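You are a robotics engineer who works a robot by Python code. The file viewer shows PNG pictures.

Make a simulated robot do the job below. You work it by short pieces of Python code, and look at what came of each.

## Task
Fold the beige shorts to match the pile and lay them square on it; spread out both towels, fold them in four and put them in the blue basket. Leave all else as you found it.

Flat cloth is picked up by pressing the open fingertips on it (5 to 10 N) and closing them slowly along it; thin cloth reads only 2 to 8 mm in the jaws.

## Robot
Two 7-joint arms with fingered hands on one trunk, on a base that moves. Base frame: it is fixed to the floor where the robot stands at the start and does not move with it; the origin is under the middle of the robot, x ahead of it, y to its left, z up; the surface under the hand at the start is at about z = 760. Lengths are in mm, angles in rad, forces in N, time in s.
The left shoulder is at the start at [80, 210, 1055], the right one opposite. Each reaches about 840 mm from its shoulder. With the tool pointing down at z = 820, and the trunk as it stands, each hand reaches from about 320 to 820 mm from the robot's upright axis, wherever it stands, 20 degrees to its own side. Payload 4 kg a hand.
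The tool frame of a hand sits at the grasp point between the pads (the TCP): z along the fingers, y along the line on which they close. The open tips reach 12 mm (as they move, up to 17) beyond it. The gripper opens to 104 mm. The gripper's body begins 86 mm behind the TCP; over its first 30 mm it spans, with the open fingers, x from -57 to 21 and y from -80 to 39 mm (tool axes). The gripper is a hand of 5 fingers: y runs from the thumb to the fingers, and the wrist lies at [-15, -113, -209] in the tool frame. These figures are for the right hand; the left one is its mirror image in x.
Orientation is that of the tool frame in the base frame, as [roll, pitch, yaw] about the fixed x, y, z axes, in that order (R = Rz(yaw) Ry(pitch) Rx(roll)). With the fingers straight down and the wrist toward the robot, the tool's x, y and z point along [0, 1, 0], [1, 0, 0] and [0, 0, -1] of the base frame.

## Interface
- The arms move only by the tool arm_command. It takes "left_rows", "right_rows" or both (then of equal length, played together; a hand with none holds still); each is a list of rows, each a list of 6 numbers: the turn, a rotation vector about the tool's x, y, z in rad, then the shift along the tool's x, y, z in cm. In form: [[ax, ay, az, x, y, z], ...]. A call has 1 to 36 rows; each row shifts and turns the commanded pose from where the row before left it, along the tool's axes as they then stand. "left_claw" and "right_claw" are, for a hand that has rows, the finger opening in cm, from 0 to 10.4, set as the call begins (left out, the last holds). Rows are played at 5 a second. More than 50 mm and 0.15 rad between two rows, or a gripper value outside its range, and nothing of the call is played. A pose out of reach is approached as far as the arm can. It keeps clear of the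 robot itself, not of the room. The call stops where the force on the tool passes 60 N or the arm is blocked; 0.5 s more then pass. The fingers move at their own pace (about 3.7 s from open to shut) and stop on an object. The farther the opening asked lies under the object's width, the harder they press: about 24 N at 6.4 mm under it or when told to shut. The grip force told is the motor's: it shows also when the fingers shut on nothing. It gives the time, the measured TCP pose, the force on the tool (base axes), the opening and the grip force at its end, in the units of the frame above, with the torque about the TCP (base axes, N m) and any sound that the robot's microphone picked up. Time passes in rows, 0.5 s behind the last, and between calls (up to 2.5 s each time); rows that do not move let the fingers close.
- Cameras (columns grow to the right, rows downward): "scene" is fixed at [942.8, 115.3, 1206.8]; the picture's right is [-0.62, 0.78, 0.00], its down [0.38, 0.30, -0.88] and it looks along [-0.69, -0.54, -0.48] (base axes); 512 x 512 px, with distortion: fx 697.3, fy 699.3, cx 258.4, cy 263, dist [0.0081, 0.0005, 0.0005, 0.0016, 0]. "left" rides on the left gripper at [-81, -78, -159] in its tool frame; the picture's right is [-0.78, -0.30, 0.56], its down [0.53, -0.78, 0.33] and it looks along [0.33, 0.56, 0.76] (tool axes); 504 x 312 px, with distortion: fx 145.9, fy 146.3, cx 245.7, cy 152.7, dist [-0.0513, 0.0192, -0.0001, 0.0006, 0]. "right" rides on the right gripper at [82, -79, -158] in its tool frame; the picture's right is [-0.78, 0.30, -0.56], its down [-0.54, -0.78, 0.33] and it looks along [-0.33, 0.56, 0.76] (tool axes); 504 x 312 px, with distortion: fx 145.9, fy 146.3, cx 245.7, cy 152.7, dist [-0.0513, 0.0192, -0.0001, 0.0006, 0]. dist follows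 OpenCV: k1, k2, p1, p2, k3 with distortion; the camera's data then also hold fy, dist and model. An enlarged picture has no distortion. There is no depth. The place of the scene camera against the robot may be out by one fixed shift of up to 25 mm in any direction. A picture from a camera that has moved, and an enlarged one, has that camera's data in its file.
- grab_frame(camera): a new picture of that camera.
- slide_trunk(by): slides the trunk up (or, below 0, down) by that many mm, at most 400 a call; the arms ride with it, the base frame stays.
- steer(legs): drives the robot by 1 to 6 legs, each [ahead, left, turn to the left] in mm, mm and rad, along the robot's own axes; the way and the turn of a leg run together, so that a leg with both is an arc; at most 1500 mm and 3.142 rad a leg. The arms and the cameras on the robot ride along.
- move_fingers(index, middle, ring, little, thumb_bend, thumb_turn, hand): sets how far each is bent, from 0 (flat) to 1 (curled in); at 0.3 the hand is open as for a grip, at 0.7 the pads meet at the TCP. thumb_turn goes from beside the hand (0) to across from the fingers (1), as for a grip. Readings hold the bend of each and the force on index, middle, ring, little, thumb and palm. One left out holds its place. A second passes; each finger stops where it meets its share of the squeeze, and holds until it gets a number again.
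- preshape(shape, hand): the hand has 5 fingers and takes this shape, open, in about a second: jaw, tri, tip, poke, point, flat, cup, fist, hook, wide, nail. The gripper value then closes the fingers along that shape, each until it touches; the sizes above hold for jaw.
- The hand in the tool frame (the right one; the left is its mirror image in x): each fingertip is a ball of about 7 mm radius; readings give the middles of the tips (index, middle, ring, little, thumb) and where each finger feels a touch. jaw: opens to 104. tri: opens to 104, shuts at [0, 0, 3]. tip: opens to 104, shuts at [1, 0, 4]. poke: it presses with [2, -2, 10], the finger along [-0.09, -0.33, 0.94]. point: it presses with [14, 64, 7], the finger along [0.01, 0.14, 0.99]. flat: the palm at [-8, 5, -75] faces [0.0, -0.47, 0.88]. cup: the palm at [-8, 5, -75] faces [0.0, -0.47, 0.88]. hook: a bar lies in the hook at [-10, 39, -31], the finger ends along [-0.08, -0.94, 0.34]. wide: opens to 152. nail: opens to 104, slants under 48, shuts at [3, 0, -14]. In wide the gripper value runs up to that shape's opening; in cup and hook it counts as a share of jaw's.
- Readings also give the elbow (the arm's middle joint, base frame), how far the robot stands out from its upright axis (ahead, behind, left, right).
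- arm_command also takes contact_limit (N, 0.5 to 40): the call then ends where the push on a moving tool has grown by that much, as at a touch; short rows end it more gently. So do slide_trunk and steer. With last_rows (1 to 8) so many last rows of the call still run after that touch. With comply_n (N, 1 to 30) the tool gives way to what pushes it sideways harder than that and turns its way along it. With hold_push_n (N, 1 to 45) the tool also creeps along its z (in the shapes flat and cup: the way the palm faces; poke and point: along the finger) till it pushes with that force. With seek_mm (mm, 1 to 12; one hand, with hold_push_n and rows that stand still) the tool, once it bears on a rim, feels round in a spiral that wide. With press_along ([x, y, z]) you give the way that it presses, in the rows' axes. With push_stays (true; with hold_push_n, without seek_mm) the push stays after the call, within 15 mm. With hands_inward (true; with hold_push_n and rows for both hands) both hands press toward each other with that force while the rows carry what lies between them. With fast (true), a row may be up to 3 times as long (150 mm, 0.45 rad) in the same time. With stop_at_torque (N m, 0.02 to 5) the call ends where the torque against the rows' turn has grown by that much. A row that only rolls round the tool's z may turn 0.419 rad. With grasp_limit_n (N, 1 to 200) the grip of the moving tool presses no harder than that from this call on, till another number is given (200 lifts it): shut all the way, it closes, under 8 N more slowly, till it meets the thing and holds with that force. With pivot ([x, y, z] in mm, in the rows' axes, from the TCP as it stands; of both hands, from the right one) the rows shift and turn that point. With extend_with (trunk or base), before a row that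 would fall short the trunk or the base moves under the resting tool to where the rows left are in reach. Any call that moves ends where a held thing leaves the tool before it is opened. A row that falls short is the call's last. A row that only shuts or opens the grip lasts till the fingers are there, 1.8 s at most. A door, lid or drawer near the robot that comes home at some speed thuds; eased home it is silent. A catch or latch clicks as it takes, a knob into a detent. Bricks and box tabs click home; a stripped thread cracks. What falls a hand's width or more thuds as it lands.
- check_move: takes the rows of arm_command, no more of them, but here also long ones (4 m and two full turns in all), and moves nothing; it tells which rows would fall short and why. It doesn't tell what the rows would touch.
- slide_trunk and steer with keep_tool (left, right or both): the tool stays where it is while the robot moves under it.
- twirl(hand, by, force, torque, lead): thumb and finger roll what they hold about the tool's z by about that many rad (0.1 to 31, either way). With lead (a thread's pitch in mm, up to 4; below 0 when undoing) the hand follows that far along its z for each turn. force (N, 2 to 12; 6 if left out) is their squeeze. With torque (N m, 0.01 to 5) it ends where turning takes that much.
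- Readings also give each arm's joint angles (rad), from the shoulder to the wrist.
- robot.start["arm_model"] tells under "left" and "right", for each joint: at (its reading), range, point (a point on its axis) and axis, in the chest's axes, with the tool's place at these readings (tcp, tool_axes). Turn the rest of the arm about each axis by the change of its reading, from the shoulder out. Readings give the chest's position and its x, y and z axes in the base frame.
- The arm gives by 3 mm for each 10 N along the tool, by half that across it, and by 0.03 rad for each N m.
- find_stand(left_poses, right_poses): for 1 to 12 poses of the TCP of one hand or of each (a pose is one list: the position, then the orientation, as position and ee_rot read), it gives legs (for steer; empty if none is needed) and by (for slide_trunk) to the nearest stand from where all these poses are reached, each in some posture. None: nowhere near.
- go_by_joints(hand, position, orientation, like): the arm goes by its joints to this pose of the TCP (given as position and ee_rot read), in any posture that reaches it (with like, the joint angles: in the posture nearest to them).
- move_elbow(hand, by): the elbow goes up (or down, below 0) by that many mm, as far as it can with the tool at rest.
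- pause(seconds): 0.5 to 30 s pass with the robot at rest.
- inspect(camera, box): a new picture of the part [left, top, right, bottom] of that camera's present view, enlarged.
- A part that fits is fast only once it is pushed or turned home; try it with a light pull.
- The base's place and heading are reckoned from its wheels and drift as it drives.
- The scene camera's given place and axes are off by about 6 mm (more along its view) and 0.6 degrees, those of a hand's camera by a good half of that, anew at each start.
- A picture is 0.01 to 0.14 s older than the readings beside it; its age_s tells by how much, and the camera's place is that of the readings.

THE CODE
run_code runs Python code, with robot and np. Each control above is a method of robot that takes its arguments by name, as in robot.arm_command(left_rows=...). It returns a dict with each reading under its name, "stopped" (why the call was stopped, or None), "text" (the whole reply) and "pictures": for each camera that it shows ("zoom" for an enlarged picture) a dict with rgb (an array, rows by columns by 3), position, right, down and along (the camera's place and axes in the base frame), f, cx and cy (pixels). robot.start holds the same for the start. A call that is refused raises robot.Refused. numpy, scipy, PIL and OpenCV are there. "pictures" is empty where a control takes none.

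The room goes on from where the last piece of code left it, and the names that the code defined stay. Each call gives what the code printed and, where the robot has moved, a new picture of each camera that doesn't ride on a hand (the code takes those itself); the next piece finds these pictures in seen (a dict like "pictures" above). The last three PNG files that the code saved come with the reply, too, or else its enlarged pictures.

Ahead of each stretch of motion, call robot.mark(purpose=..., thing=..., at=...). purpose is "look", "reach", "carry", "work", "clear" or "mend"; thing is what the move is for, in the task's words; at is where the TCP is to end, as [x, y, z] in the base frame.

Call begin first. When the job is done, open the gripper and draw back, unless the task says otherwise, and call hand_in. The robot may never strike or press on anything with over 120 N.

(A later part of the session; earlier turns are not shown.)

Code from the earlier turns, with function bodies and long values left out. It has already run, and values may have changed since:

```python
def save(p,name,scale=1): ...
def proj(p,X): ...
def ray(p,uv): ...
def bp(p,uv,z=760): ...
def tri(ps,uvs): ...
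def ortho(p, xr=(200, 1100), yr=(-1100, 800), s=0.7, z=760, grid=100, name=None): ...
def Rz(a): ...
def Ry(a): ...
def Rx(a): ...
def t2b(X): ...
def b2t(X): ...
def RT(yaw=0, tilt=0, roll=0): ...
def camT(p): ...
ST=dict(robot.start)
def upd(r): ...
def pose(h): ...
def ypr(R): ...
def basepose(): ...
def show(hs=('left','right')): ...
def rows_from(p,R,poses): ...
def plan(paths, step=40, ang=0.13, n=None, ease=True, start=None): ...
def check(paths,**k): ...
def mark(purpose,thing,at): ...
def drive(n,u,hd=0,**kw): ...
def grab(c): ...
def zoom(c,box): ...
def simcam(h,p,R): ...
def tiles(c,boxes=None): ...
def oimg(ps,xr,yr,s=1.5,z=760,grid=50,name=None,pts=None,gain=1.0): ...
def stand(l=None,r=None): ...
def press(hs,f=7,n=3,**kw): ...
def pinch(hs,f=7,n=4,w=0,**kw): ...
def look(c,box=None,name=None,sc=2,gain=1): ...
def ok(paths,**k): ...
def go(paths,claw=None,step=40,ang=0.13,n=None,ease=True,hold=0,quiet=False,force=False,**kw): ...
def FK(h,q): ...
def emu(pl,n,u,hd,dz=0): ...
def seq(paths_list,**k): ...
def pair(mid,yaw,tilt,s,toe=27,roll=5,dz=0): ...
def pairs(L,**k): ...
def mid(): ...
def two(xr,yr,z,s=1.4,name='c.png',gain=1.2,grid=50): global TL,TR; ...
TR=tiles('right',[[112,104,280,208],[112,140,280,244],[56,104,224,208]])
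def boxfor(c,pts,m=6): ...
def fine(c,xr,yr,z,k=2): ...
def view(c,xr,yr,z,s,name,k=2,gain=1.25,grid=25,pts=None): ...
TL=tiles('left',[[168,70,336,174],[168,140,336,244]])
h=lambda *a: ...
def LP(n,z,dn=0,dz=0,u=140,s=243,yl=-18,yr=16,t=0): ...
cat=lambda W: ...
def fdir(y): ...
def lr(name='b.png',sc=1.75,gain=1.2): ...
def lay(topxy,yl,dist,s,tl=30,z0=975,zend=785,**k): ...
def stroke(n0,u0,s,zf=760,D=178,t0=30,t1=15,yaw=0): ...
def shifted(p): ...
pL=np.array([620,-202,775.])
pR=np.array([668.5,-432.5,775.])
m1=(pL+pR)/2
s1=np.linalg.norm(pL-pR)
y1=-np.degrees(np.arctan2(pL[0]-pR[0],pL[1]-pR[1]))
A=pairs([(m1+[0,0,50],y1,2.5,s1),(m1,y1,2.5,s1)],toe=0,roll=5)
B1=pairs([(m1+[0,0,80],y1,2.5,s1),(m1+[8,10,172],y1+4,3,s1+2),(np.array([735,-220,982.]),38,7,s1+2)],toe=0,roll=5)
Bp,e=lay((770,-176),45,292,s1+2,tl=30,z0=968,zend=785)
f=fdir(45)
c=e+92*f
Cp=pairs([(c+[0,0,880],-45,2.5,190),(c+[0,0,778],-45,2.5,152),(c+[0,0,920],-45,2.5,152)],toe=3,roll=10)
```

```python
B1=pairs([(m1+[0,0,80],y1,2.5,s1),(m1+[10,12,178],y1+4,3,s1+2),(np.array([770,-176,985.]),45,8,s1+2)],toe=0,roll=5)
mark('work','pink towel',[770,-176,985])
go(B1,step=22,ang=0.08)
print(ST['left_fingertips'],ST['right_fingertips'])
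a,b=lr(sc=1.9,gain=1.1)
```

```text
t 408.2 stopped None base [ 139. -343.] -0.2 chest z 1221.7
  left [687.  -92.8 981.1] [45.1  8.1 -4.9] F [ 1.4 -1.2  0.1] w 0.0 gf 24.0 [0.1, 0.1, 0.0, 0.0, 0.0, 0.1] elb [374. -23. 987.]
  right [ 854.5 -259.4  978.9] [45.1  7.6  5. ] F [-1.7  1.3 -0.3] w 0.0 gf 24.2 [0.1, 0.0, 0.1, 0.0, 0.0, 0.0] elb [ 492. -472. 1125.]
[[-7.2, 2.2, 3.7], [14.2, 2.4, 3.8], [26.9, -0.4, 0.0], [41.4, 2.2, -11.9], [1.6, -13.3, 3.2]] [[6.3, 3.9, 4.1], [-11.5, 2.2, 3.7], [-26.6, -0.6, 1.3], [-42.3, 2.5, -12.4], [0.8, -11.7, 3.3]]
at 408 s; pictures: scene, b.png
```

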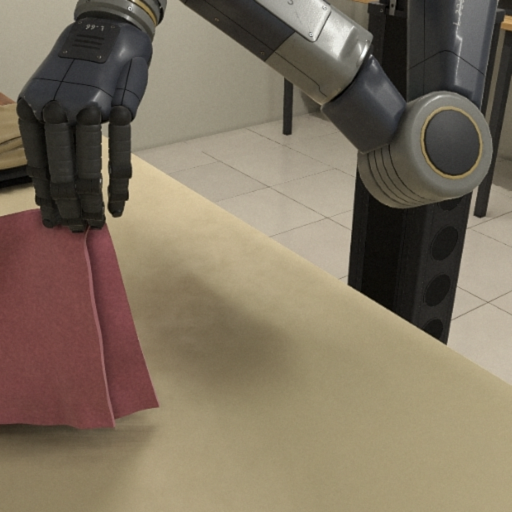

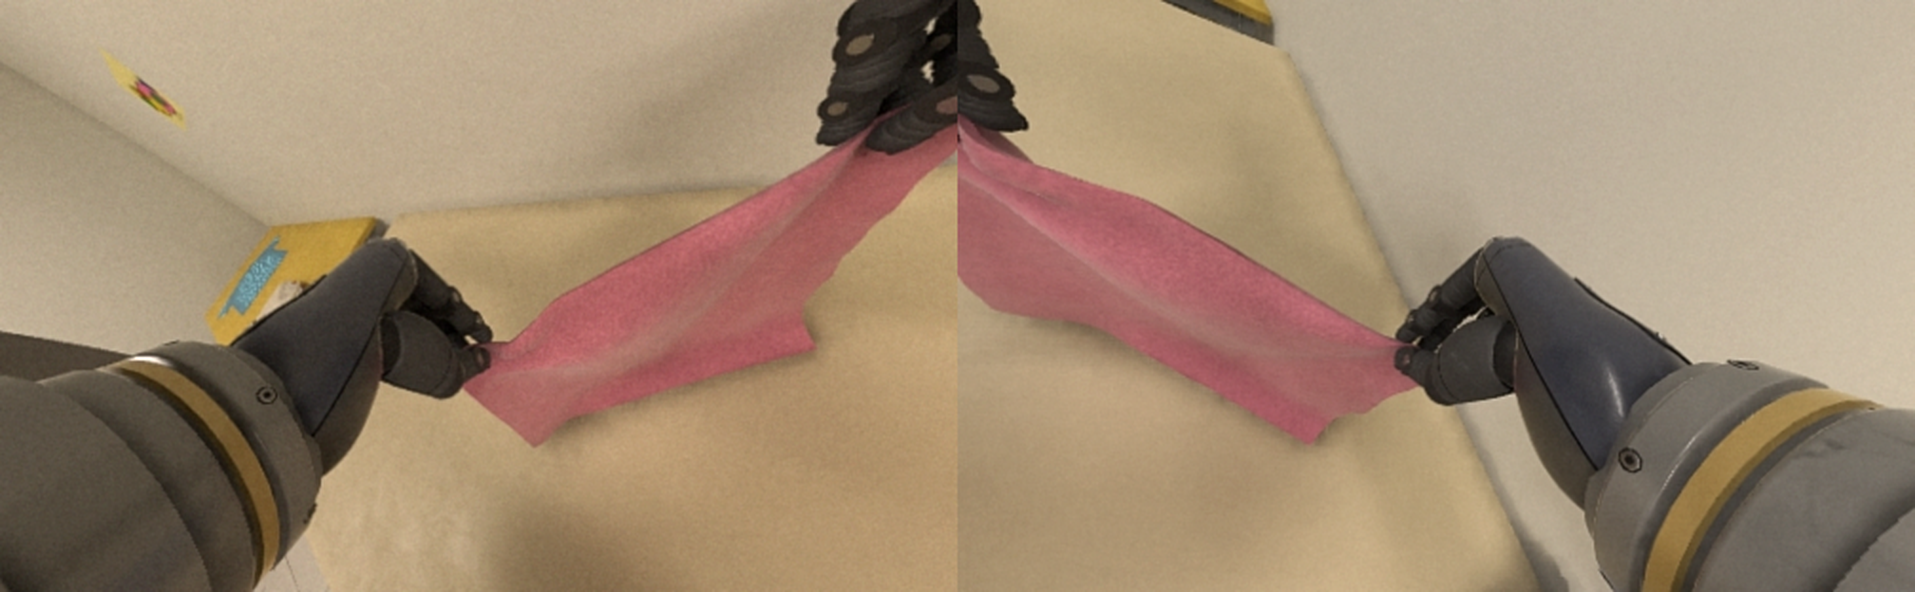

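```python
go(pairs([(np.array([771,-175,1008.]),45,10,s1+4)],toe=0,roll=5),n=3)
a,b=lr(sc=1.9,gain=1.1)
```

```text
t 412.3 stopped None base [ 139. -343.] -0.2 chest z 1222.0
  left [ 685.7  -90.4 1008.1] [45.1  9.6 -4.7] F [-0.4  0.3  1. ] w 0.0 gf 24.3 [0.0, 0.0, 0.0, 0.0, 0.0, 0.1] elb [ 388.  -17. 1000.]
  right [ 855.2 -260.1 1008.8] [45.   9.9  4.9] F [-1.1 -1.1 -0.6] w 0.0 gf 23.8 [0.0, 0.0, 0.1, 0.0, 0.1, 0.0] elb [ 492. -475. 1122.]
at 413 s; pictures: scene, b.png
```

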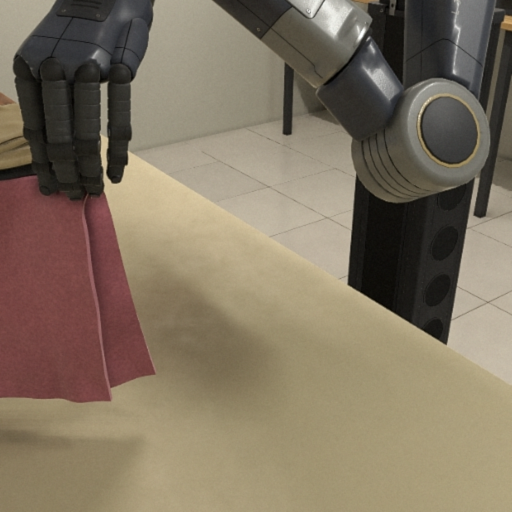

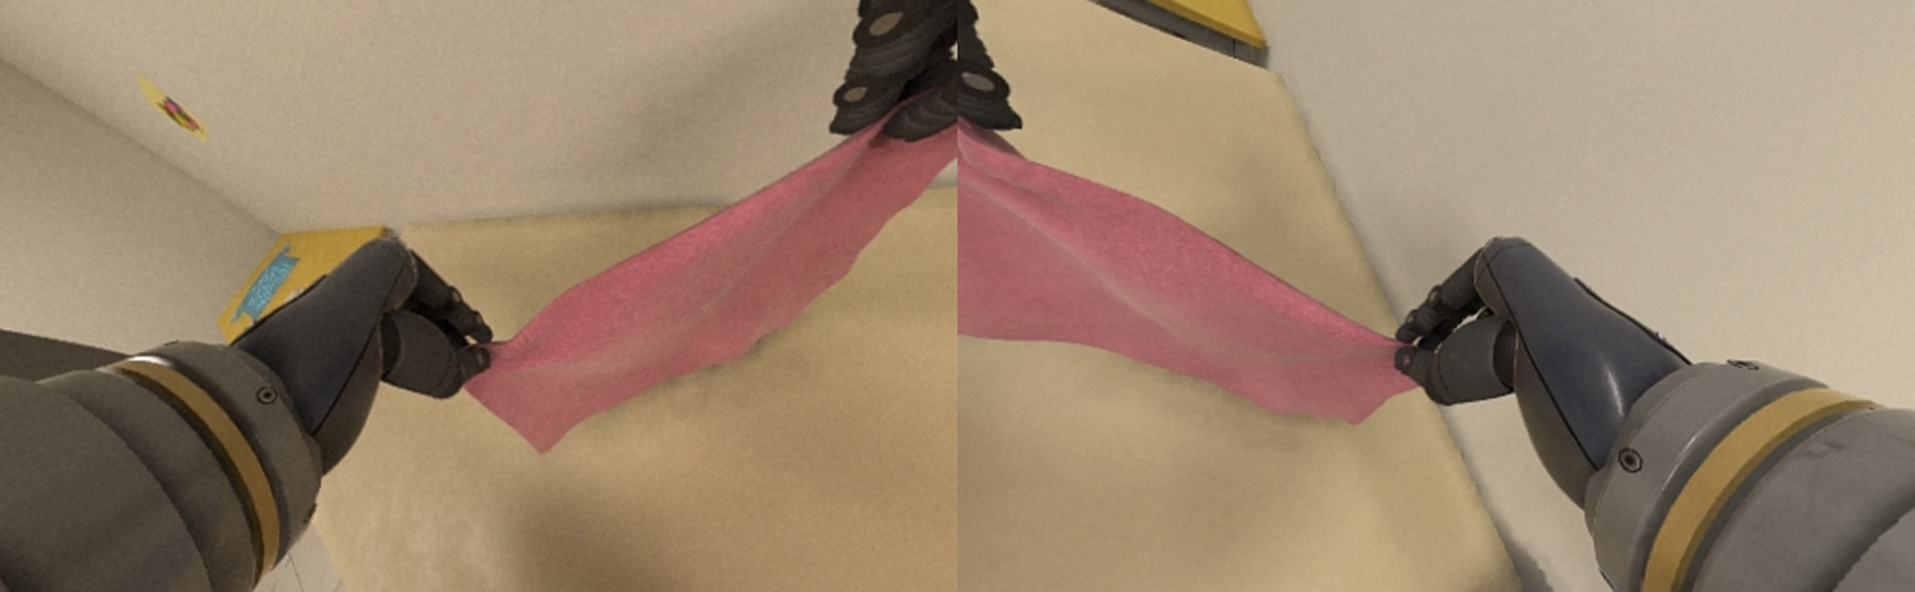

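```python
f=fdir(45); t=np.array([771,-175,0.]); sP=s1+3
L=[(t-28*f+[0,0,982],45,11,sP),(t-100*f+[0,0,922],45,15,sP),(t-205*f+[0,0,832],45,25,sP),(t-298*f+[0,0,785],45,30,sP)]
mark('work','pink towel',L[-1][0])
go(pairs(L,toe=0,roll=5),step=22,ang=0.08)
print(ST['left_fingertips'],ST['right_fingertips'])
two((400,900),(-580,-50),765,s=1.4); q=look('scene',[0,230,230,460],name='a.png',sc=2,gain=1.4)
```

```text
t 417.7 stopped None base [ 139. -343.] -0.2 chest z 1221.9
  left [ 477.3 -301.2  784. ] [44.9 30.1 -5.2] F [1.2 0.1 3.1] w 0.0 gf 24.0 [0.1, 0.0, 0.0, 0.1, 0.0, 0.0] elb [ 166. -155.  927.]
  right [ 645.5 -470.   785. ] [44.9 29.9  5.4] F [-1.6  1.3 -0.7] w 0.0 gf 23.7 [0.0, 0.1, 0.1, 0.0, 0.1, 0.0] elb [ 239. -548.  922.]
[[-7.0, 3.0, 3.6], [14.2, 2.4, 3.8], [26.9, -0.4, 0.0], [41.4, 2.2, -11.9], [1.3, -12.0, 3.6]] [[6.6, 4.6, 4.4], [-11.3, 2.1, 4.2], [-26.6, -0.6, 1.3], [-42.3, 2.5, -12.4], [1.2, -10.1, 2.8]]
at 418 s; pictures: scene, c.png, a.png
```

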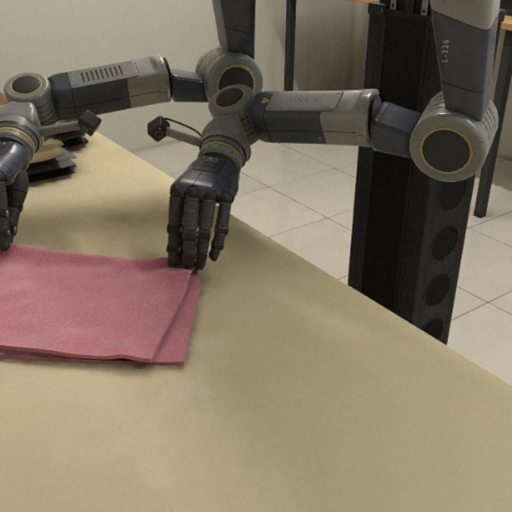

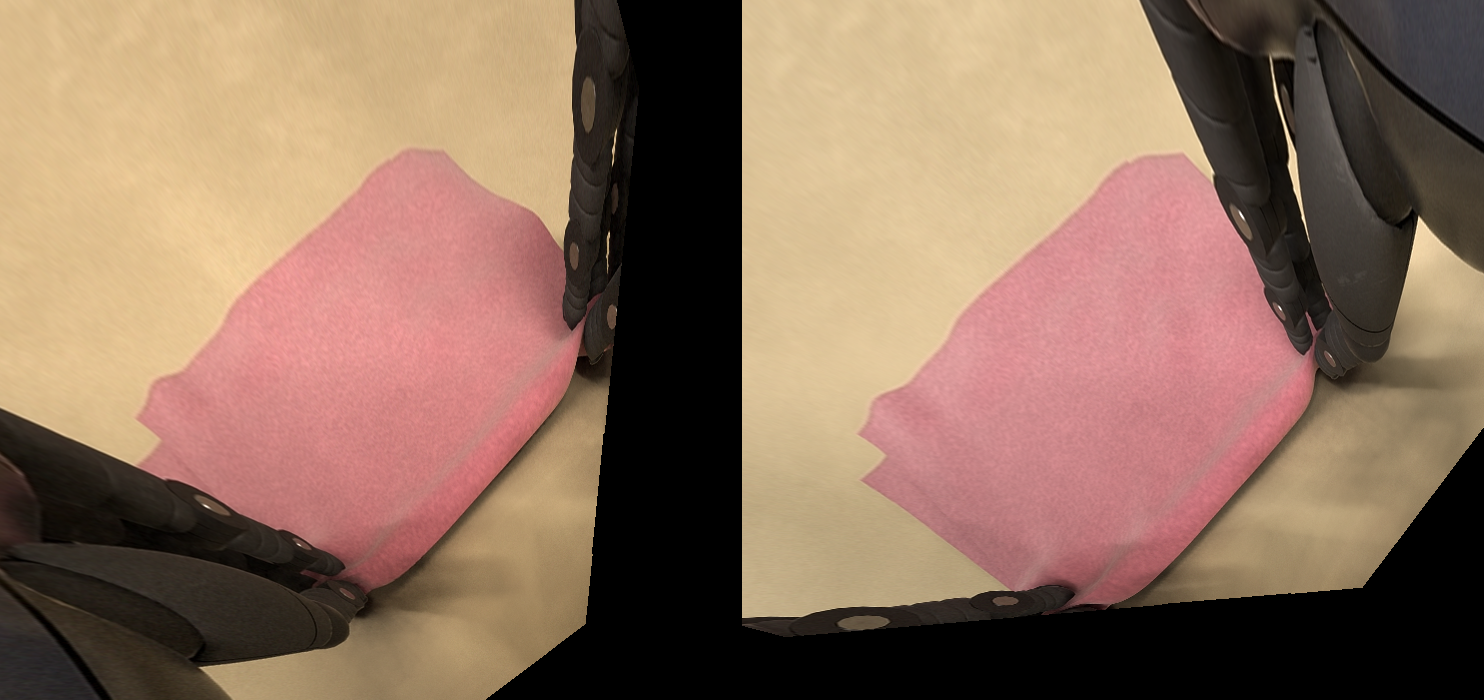

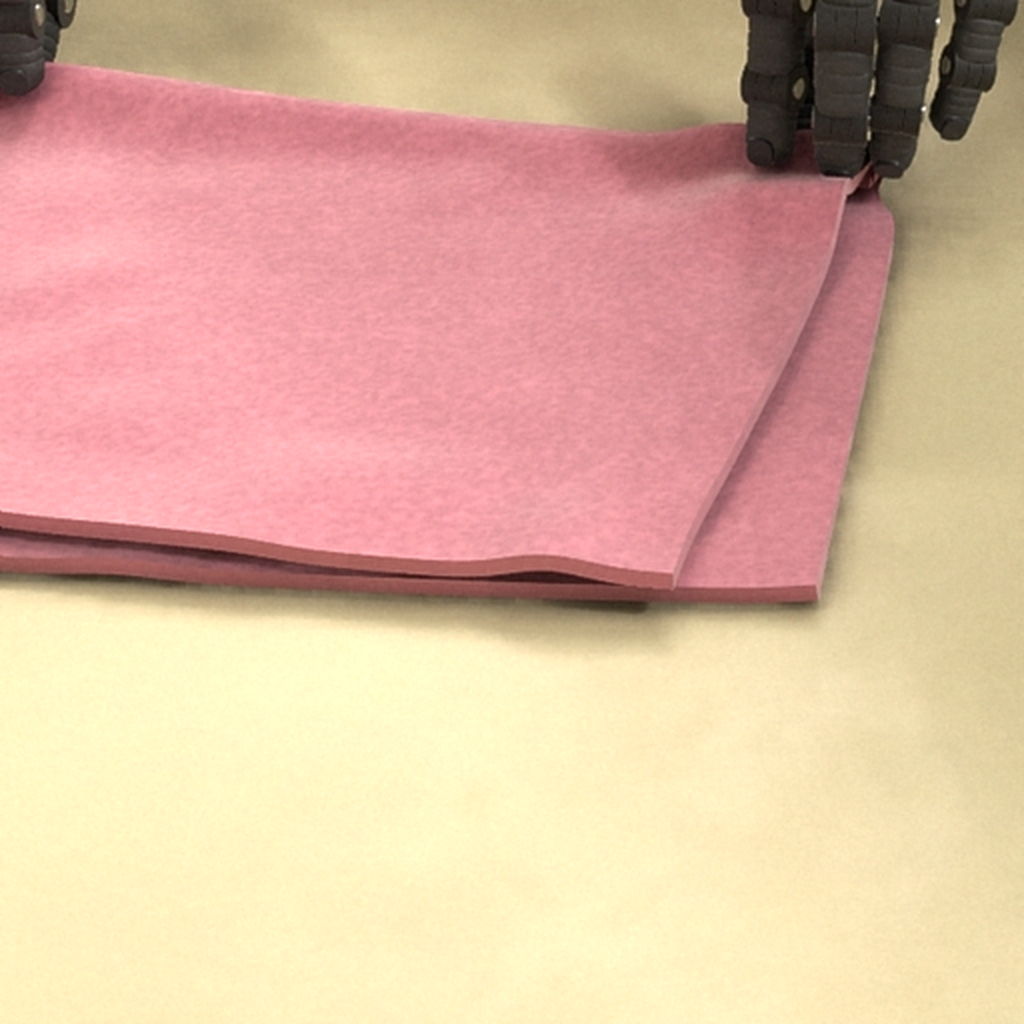

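```python
bL=boxfor('left',[[800,-330,765],[800,-370,790],[650,-490,765],[720,-460,800],[700,-330,765]],6); q=look('left',bL,name='a.png',sc=2,gain=1.2)
bR=boxfor('right',[[800,-330,765],[800,-380,790],[720,-460,800],[720,-300,765]],6); q=look('right',bR,name='b.png',sc=2,gain=1.2)
q=look('scene',[0,235,130,365],name='c.png',sc=2,gain=1.4)
```

```text
at 418 s; pictures: a.png, b.png, c.png
```

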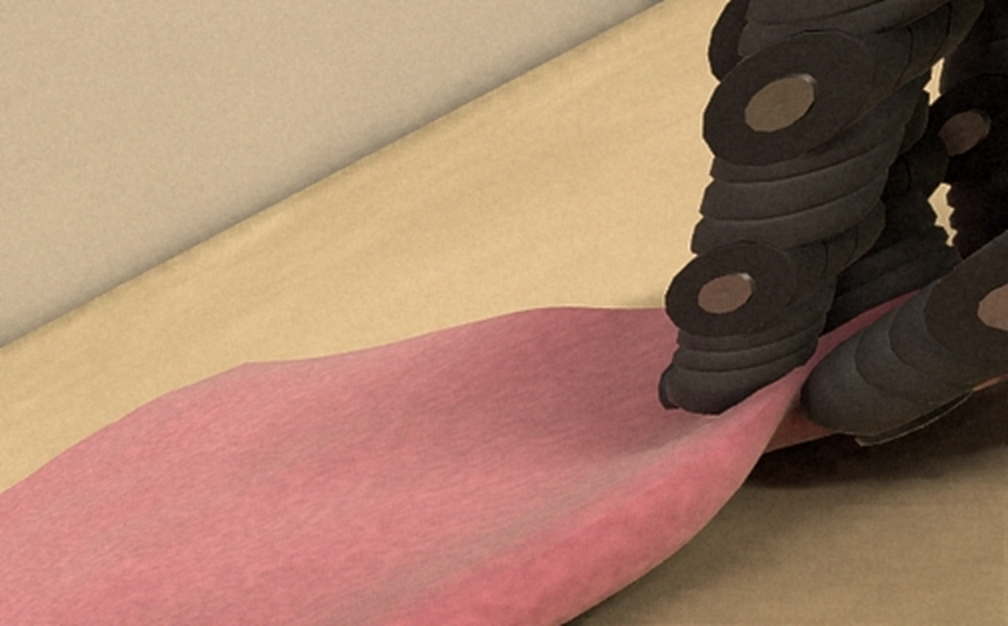

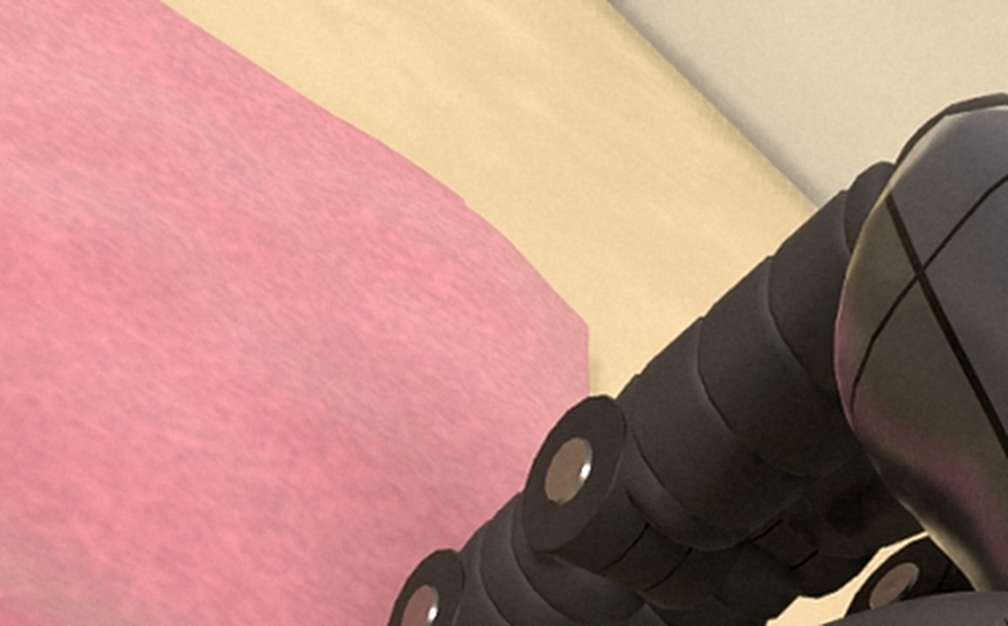

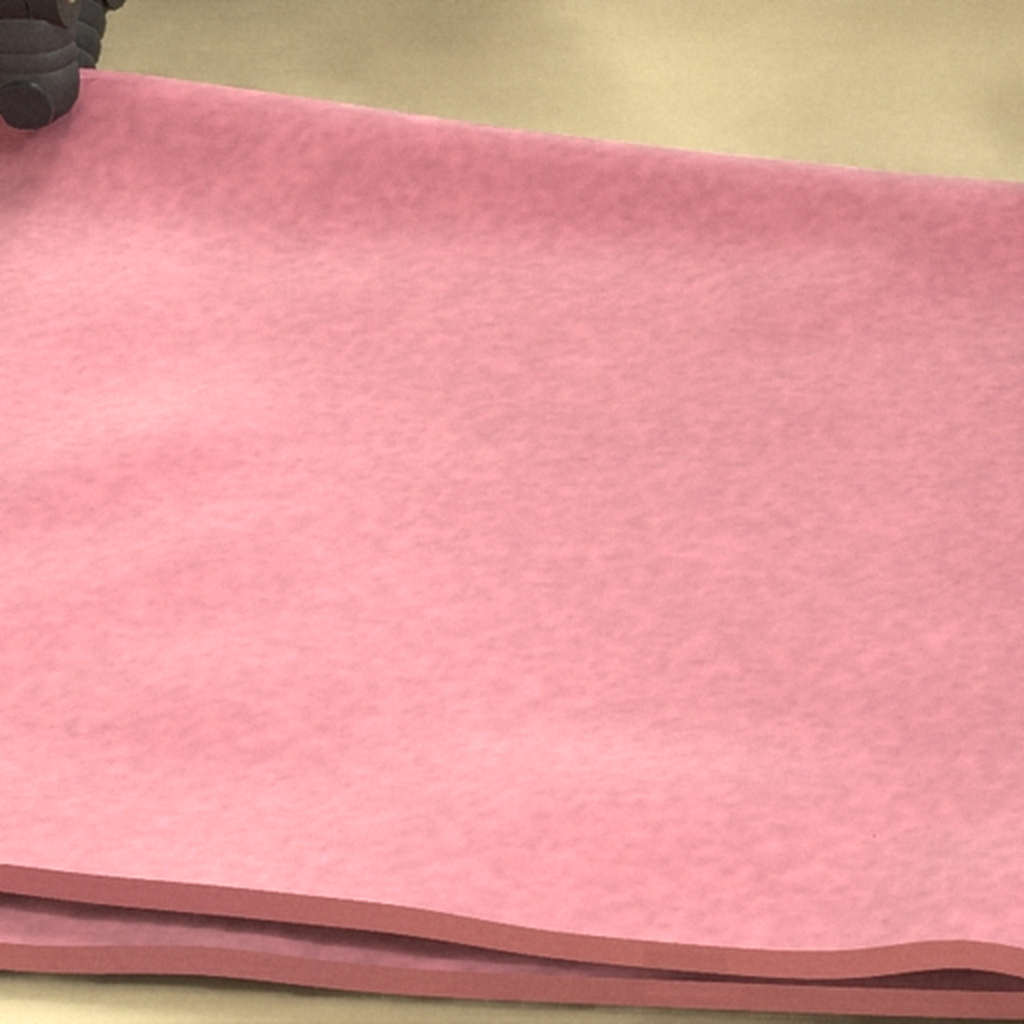

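```python
f=fdir(45); m=mid(); c=np.array([625,-320,0.])
mark('clear','pink towel',m-35*f+[0,0,55])
go(pairs([(m+[0,0,3.5],45,30,sP)],toe=0,roll=5),claw={'left':4.4,'right':4.4},n=2,hold=4,quiet=True)
W=[pair(m-18*f+[0,0,25],45,28,sP,toe=0,roll=5),pair(m-20*f+[0,0,70],42,20,sP,toe=0,roll=5),pair(c+[-25,-25,890],5,8,230,toe=0,roll=6),pair(c+[-8,8,895],-45,2.5,200,toe=2,roll=8)]
mark('reach','pink towel',c+[0,0,895])
go(cat(W),claw={'left':5.4,'right':5.4},step=35,ang=0.12)
two((400,860),(-560,-90),768,s=1.6); q=look('scene',[0,200,230,430],name='a.png',sc=2,gain=1.4)
```

```text
t 424.2 stopped None base [ 139. -343.] -0.2 chest z 1221.0
  left [ 687.9 -241.   894.3] [-46.6   2.3  -8.1] F [ 1.3 -1.2  0.2] w 52.4 gf 0.1 [0.0, 0.0, 0.0, 0.0, 0.1, 0.0] elb [ 402.   69. 1089.]
  right [ 546.  -383.   894.6] [-42.9   2.8   8. ] F [0.2 1.2 0.8] w 53.5 gf 0.0 [0.1, 0.1, 0.0, 0.0, 0.0, 0.0] elb [ 268. -526.  925.]
at 424 s; pictures: scene, c.png, a.png
```

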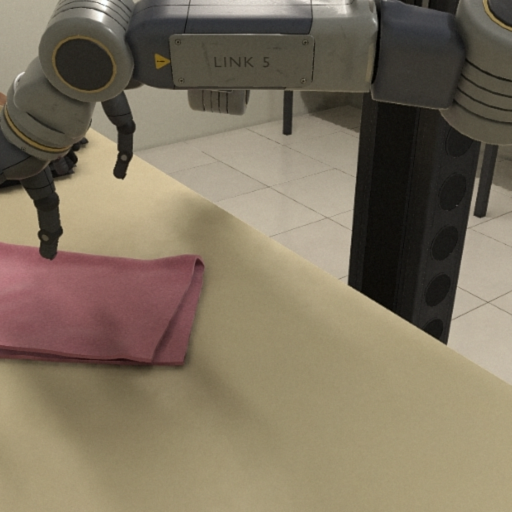

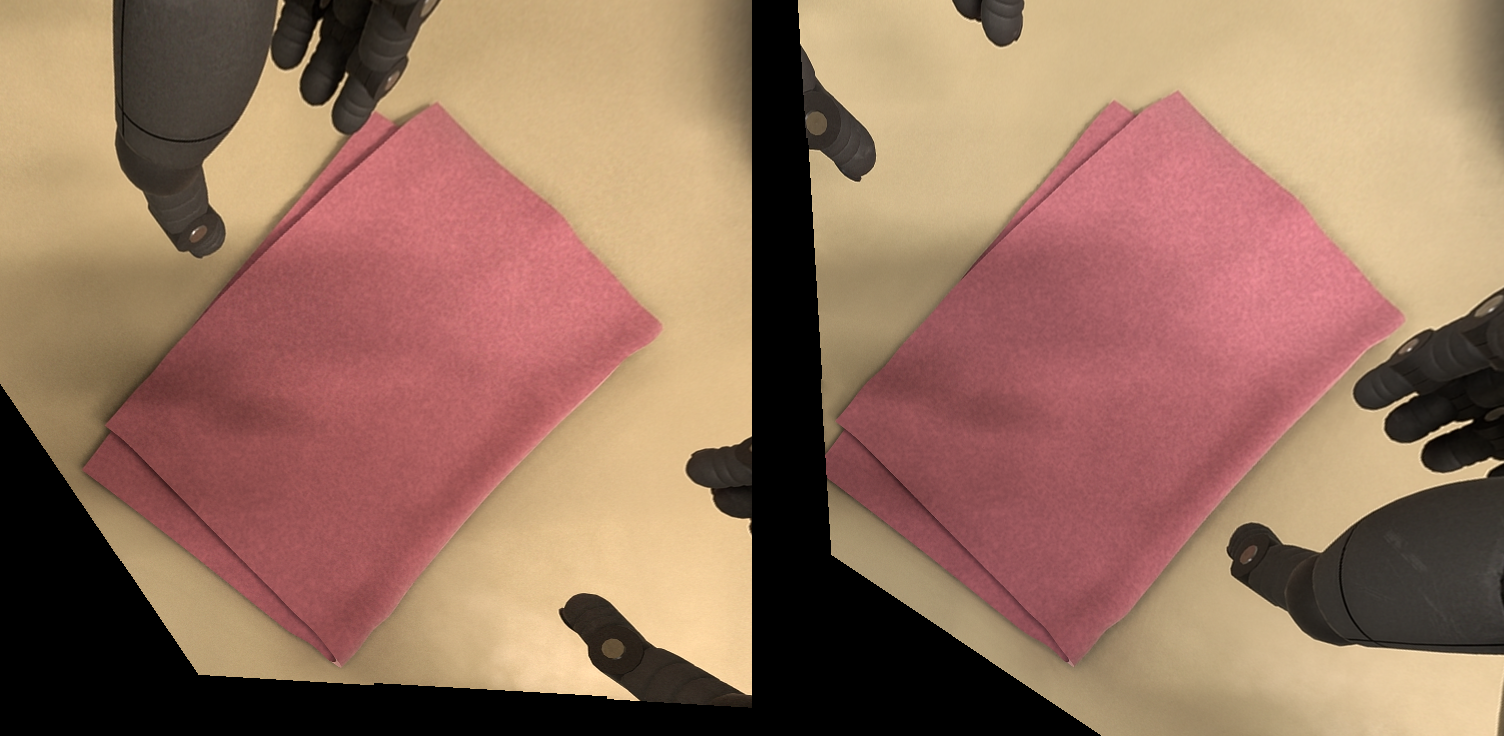

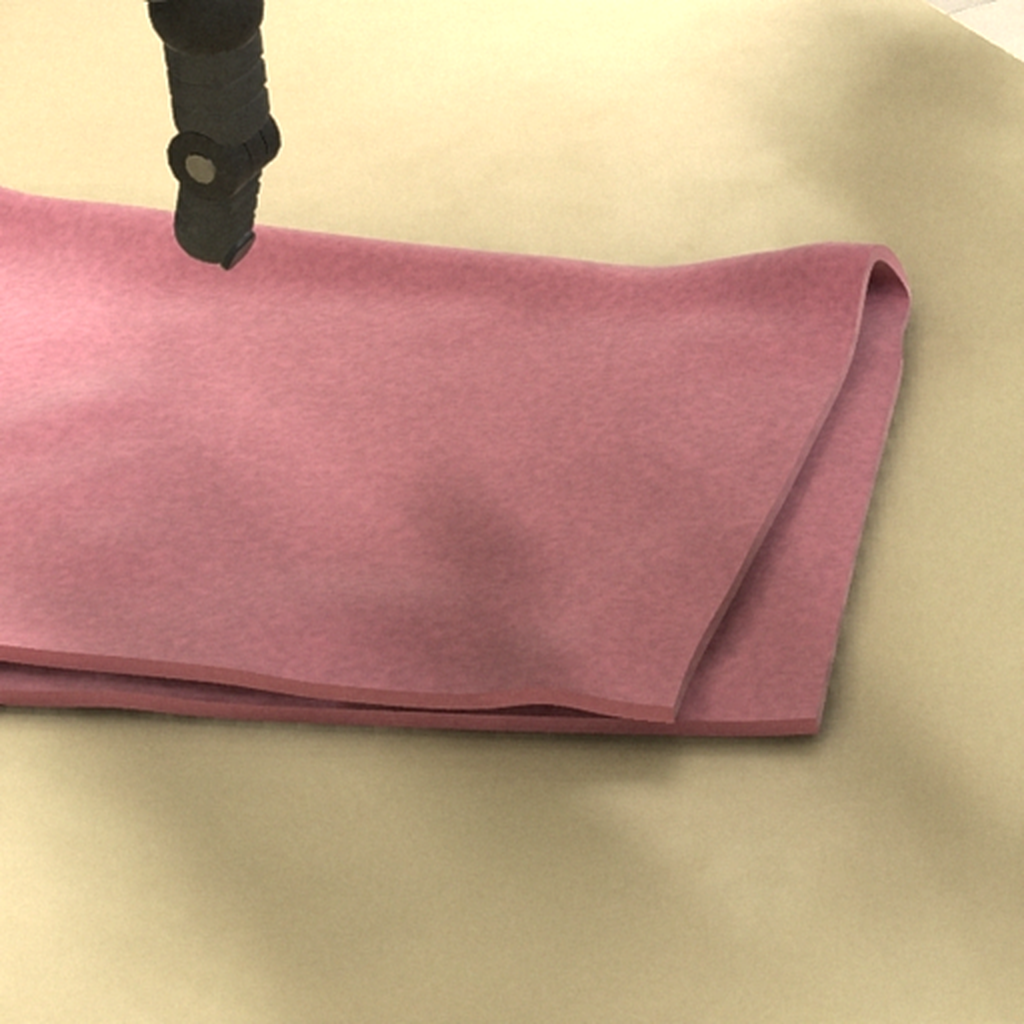

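```python
def tcp_for(hh,tip,R,i=4): return np.asarray(tip,float)-R@np.array(ST[hh+'_fingertips'][i])
def tipsT(hh):
    p,R=pose(hh); return np.array(ST[hh+'_fingertips'])@R.T+p
RR_=RT(12,12,0); RL_=RT(-5,12,0)
pin=np.array([795-17,-318+5.5,772.]); drg=np.array([590.5,-195,777.])
tR=tcp_for('right',pin,RR_); tL=tcp_for('left',drg,RL_); print(tR,tL)
P={'left':[(np.array([665,-205,870.]),RT(-28,6,-4)),(tL+[0,0,30],RL_)],'right':[(np.array([660,-400,875.]),RT(-15,6,4)),(tR+[0,0,30],RR_)]}
print(ok(P))
mark('mend','pink towel',tR)
go(P,step=35,ang=0.12)
print(np.round(tipsT('right')),np.round(tipsT('left')))
view('right',(730,850),(-390,-260),765,5,'a.png',k=1,gain=1.2,grid=10,pts=[pin])
view('left',(530,650),(-250,-120),768,5,'b.png',k=1,gain=1.2,grid=10,pts=[drg]);
```

```text
[ 810.93931405 -305.80523484  782.21135198] [ 623.17083633 -197.35641789  786.9264167 ]
(True, 'every row is in reach\nleft ')
t 427.4 stopped None base [ 139. -343.] -0.2 chest z 1222.0
  left [ 623.9 -196.8  817.2] [-5.3 11.9  0.4] F [ 0.5  0.9 -0.6] w 52.4 gf 0.0 [0.0, 0.1, 0.0, 0.0, 0.0, 0.1] elb [242.  24. 964.]
  right [ 810.7 -305.   811.4] [11.9 11.9  0.1] F [-1.1  0.5  0.8] w 53.5 gf 0.1 [0.1, 0.1, 0.0, 0.0, 0.0, 0.0] elb [ 398. -499.  986.]
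[[ 842. -293.  814.]
 [ 846. -309.  814.]
 [ 849. -325.  820.]
 [ 851. -340.  830.]
 [ 778. -312.  801.]] [[ 657. -206.  820.]
 [ 658. -189.  820.]
 [ 660. -172.  824.]
 [ 662. -157.  837.]
 [ 591. -194.  807.]]
at 427 s; pictures: scene, a.png, b.png
```

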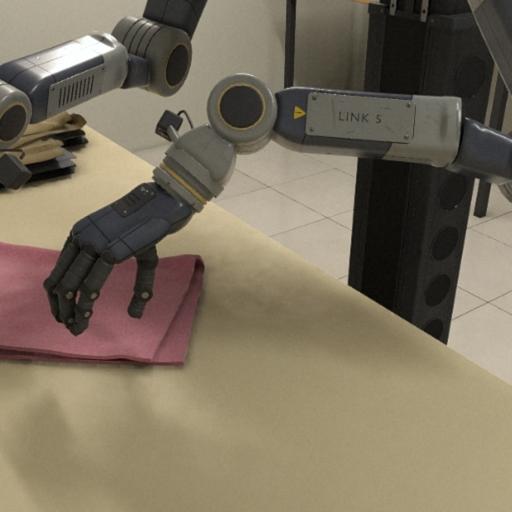

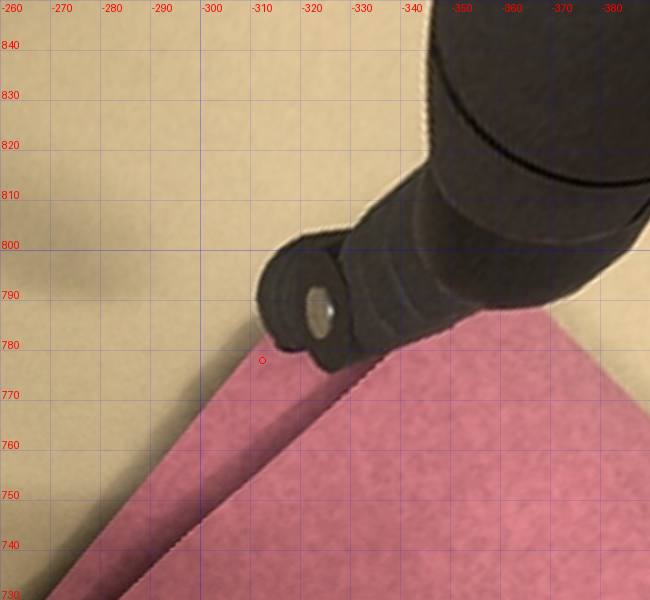

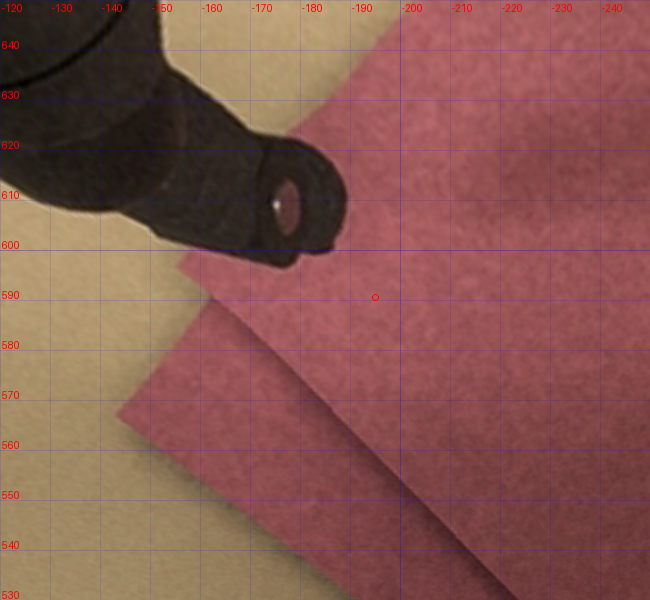

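```python
pin=np.array([775,-316,773.]); tR=tcp_for('right',pin,RR_); tL=tcp_for('left',drg+[0,0,1.5],RL_)
go({'left':[(tL,RL_)],'right':[(tR,RR_)]},n=3)
press(('right',),8,n=4,push_stays=True,press_along=[float(v) for v in RR_.T@[0,0,-1]])
press(('left',),3.5,n=4,press_along=[float(v) for v in RL_.T@[0,0,-1]])
print(np.round(tipsT('right')[4],1),np.round(tipsT('left')[4],1))
p,R=pose('left'); dv=np.array([-25.5,18.4,0])
rows=rows_from(p,R,[(p+dv*k/8,R) for k in range(1,9)])
r=upd(robot.arm_command(left_rows=rows)); show()
print(np.round(tipsT('right')[4],1),np.round(tipsT('left')[4],1))
two((400,860),(-560,-90),768,s=1.6); q=look('scene',[0,200,230,430],name='a.png',sc=2,gain=1.4)
```

```text
t 428.4 stopped None base [ 139. -343.] -0.2 chest z 1222.0
  left [ 623.1 -197.8  788.3] [-4.6 11.9 -0.3] F [ 1.6 -1.   1.4] w 52.4 gf 0.1 [0.1, 0.0, 0.0, 0.0, 0.0, 0.0] elb [234.  18. 960.]
  right [ 807.7 -309.   783.3] [11.9 11.9  0.2] F [ 0.6  0.3 -1.5] w 53.5 gf 0.1 [0.0, 0.0, 0.0, 0.1, 0.0, 0.0] elb [ 394. -500.  983.]
t 429.7 stopped None base [ 139. -343.] -0.2 chest z 1222.0
  right [ 808.1 -308.4  780.4] [11.9 11.8  0.2] F [-3.3  0.1  7.5] w 53.5 gf 0.1 [0.1, 0.1, 0.0, 0.1, 0.0, 0.1] elb [ 395. -498.  985.]
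t 431.0 stopped None base [ 139. -343.] -0.2 chest z 1222.0
  left [ 622.8 -197.9  786.1] [-4.7 11.9 -0.3] F [ 1.6 -0.7  0.3] w 52.9 gf 0.0 [0.0, 0.0, 0.1, 0.1, 0.0, 0.0] elb [234.  17. 960.]
[ 775.3 -315.1  770.7] [ 590.1 -195.7  776.2]
t 433.0 stopped None base [ 139. -343.] -0.2 chest z 1222.0
  left [ 597.1 -179.7  785.6] [-4.6 12.  -0.3] F [ 1.1 -0.2  2.2] w 54.0 gf 0.0 [0.0, 0.0, 0.0, 0.1, 0.1, 0.0] elb [212.  40. 974.]
  right [ 808.3 -308.6  781. ] [12.  11.8  0.2] F [-3.9 -0.7  8.7] w 54.6 gf 0.2 [0.0, 0.1, 0.1, 0.0, 0.0, 0.1] elb [ 395. -498.  985.]
[ 775.3 -315.3  770.9] [ 564.4 -177.6  775.7]
at 433 s; pictures: scene, c.png, a.png
```

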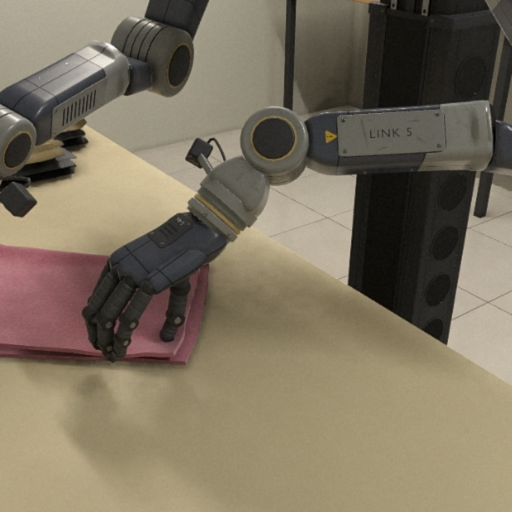

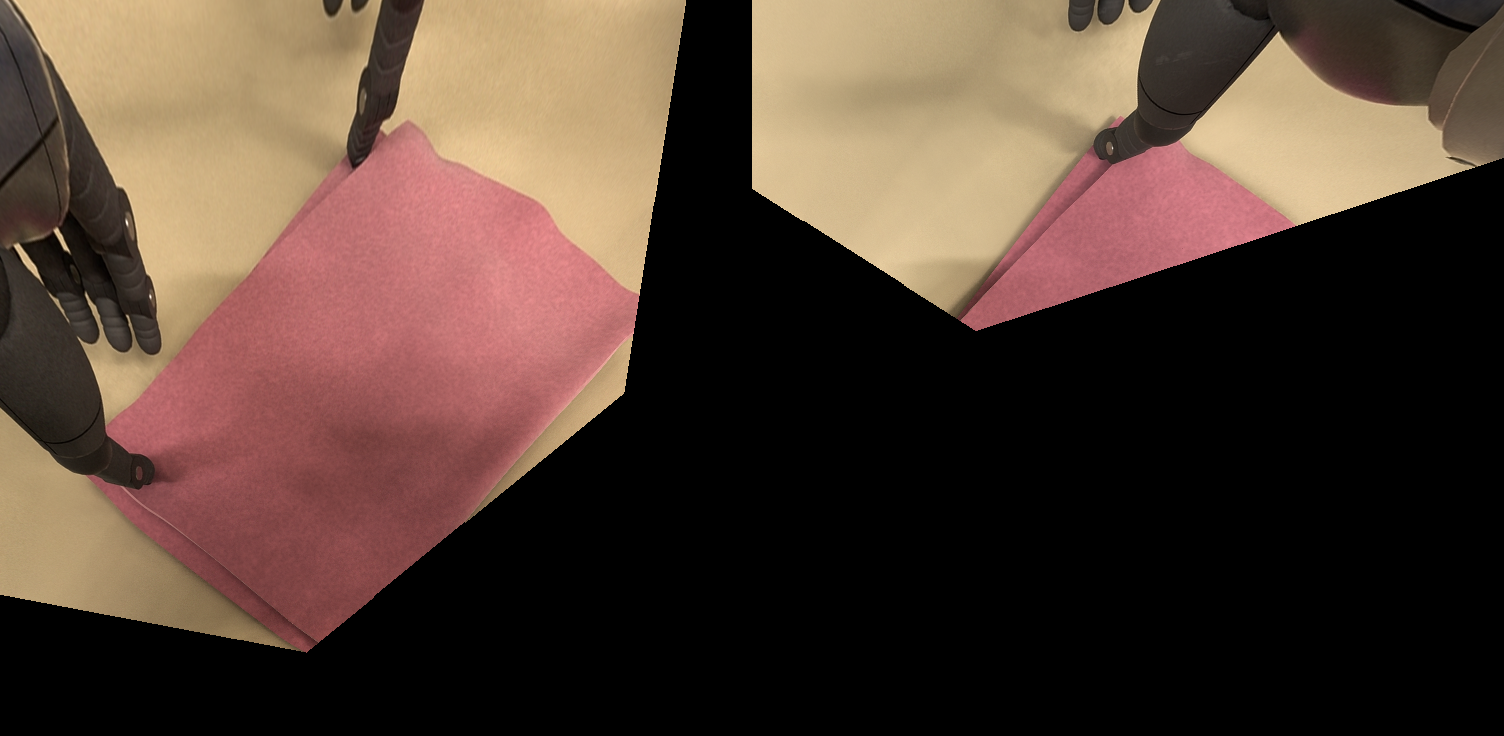

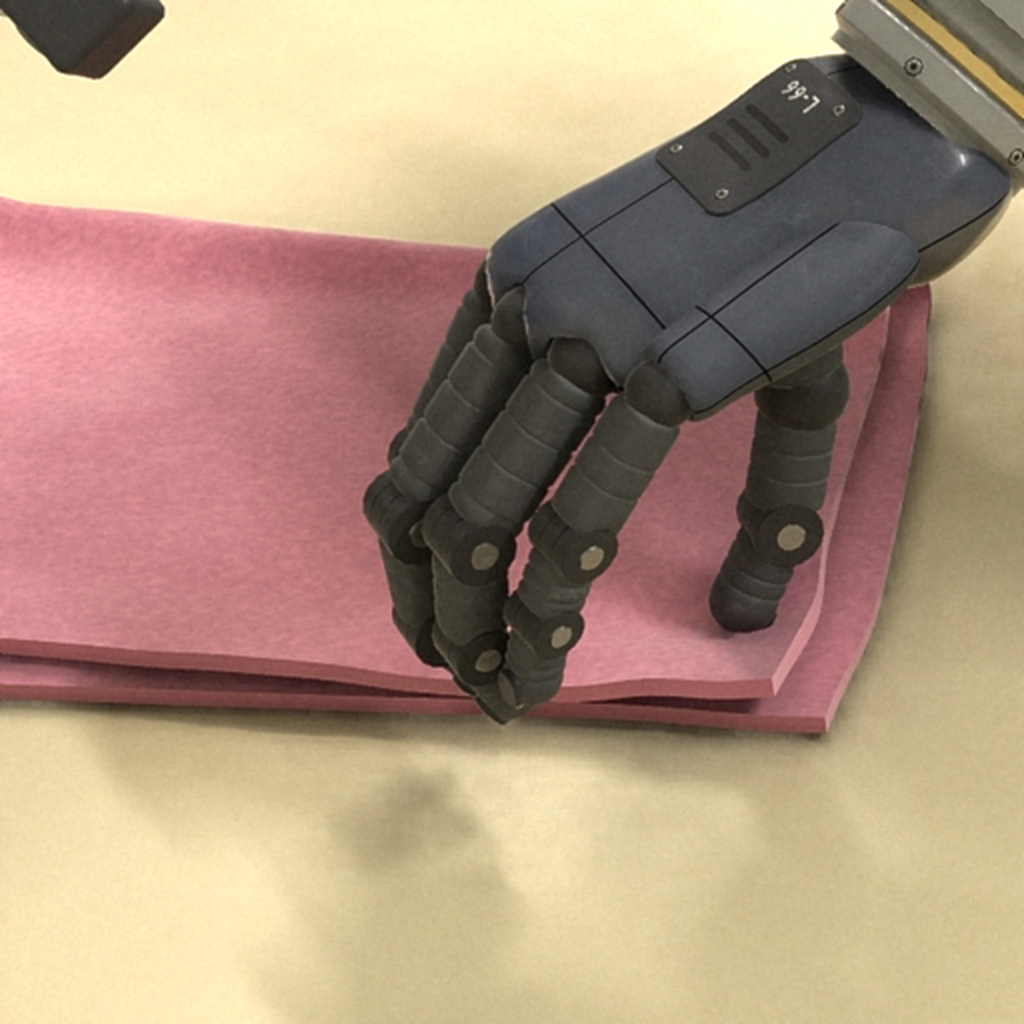

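```python
p,R=pose('left'); dv=np.array([-7.5,8.5,0])
r=upd(robot.arm_command(left_rows=rows_from(p,R,[(p+dv*k/3,R) for k in range(1,4)])))
q=look('scene',[0,200,230,430],name='b.png',sc=1.5,gain=1.4)
pl,_=pose('left'); pr,_=pose('right'); c=np.array([620,-315,0.])
E=pair(c+[-4,4,880],-45,2.5,190,toe=2,roll=8)
P={'left':[(pl+[0,0,35],RL_),(np.array([650,-200,868.]),RT(-28,6,-4)),E['left']],'right':[(pr+[-3,-3,35],RR_),(np.array([670,-395,872.]),RT(-15,6,4)),E['right']]}
mark('reach','pink towel',c+[0,0,880])
go(P,step=35,ang=0.12)
two((400,860),(-560,-90),768,s=1.6); q=look('scene',[0,200,230,430],name='a.png',sc=2,gain=1.4)
```

```text
t 436.7 stopped None base [ 139. -343.] -0.2 chest z 1221.7
  left [ 682.5 -244.3  879.9] [-47.4   2.6  -7.6] F [ 0.8 -0.4  0.1] w 55.4 gf 0.0 [0.0, 0.0, 0.1, 0.1, 0.0, 0.0] elb [ 407.   76. 1110.]
  right [ 547.2 -378.9  873.3] [-42.9   2.9   8.1] F [ 0.1 -0.1  1.4] w 54.6 gf 0.0 [0.0, 0.0, 0.1, 0.0, 0.1, 0.0] elb [ 258. -530.  924.]
at 437 s; pictures: scene, b.png, c.png, a.png
```

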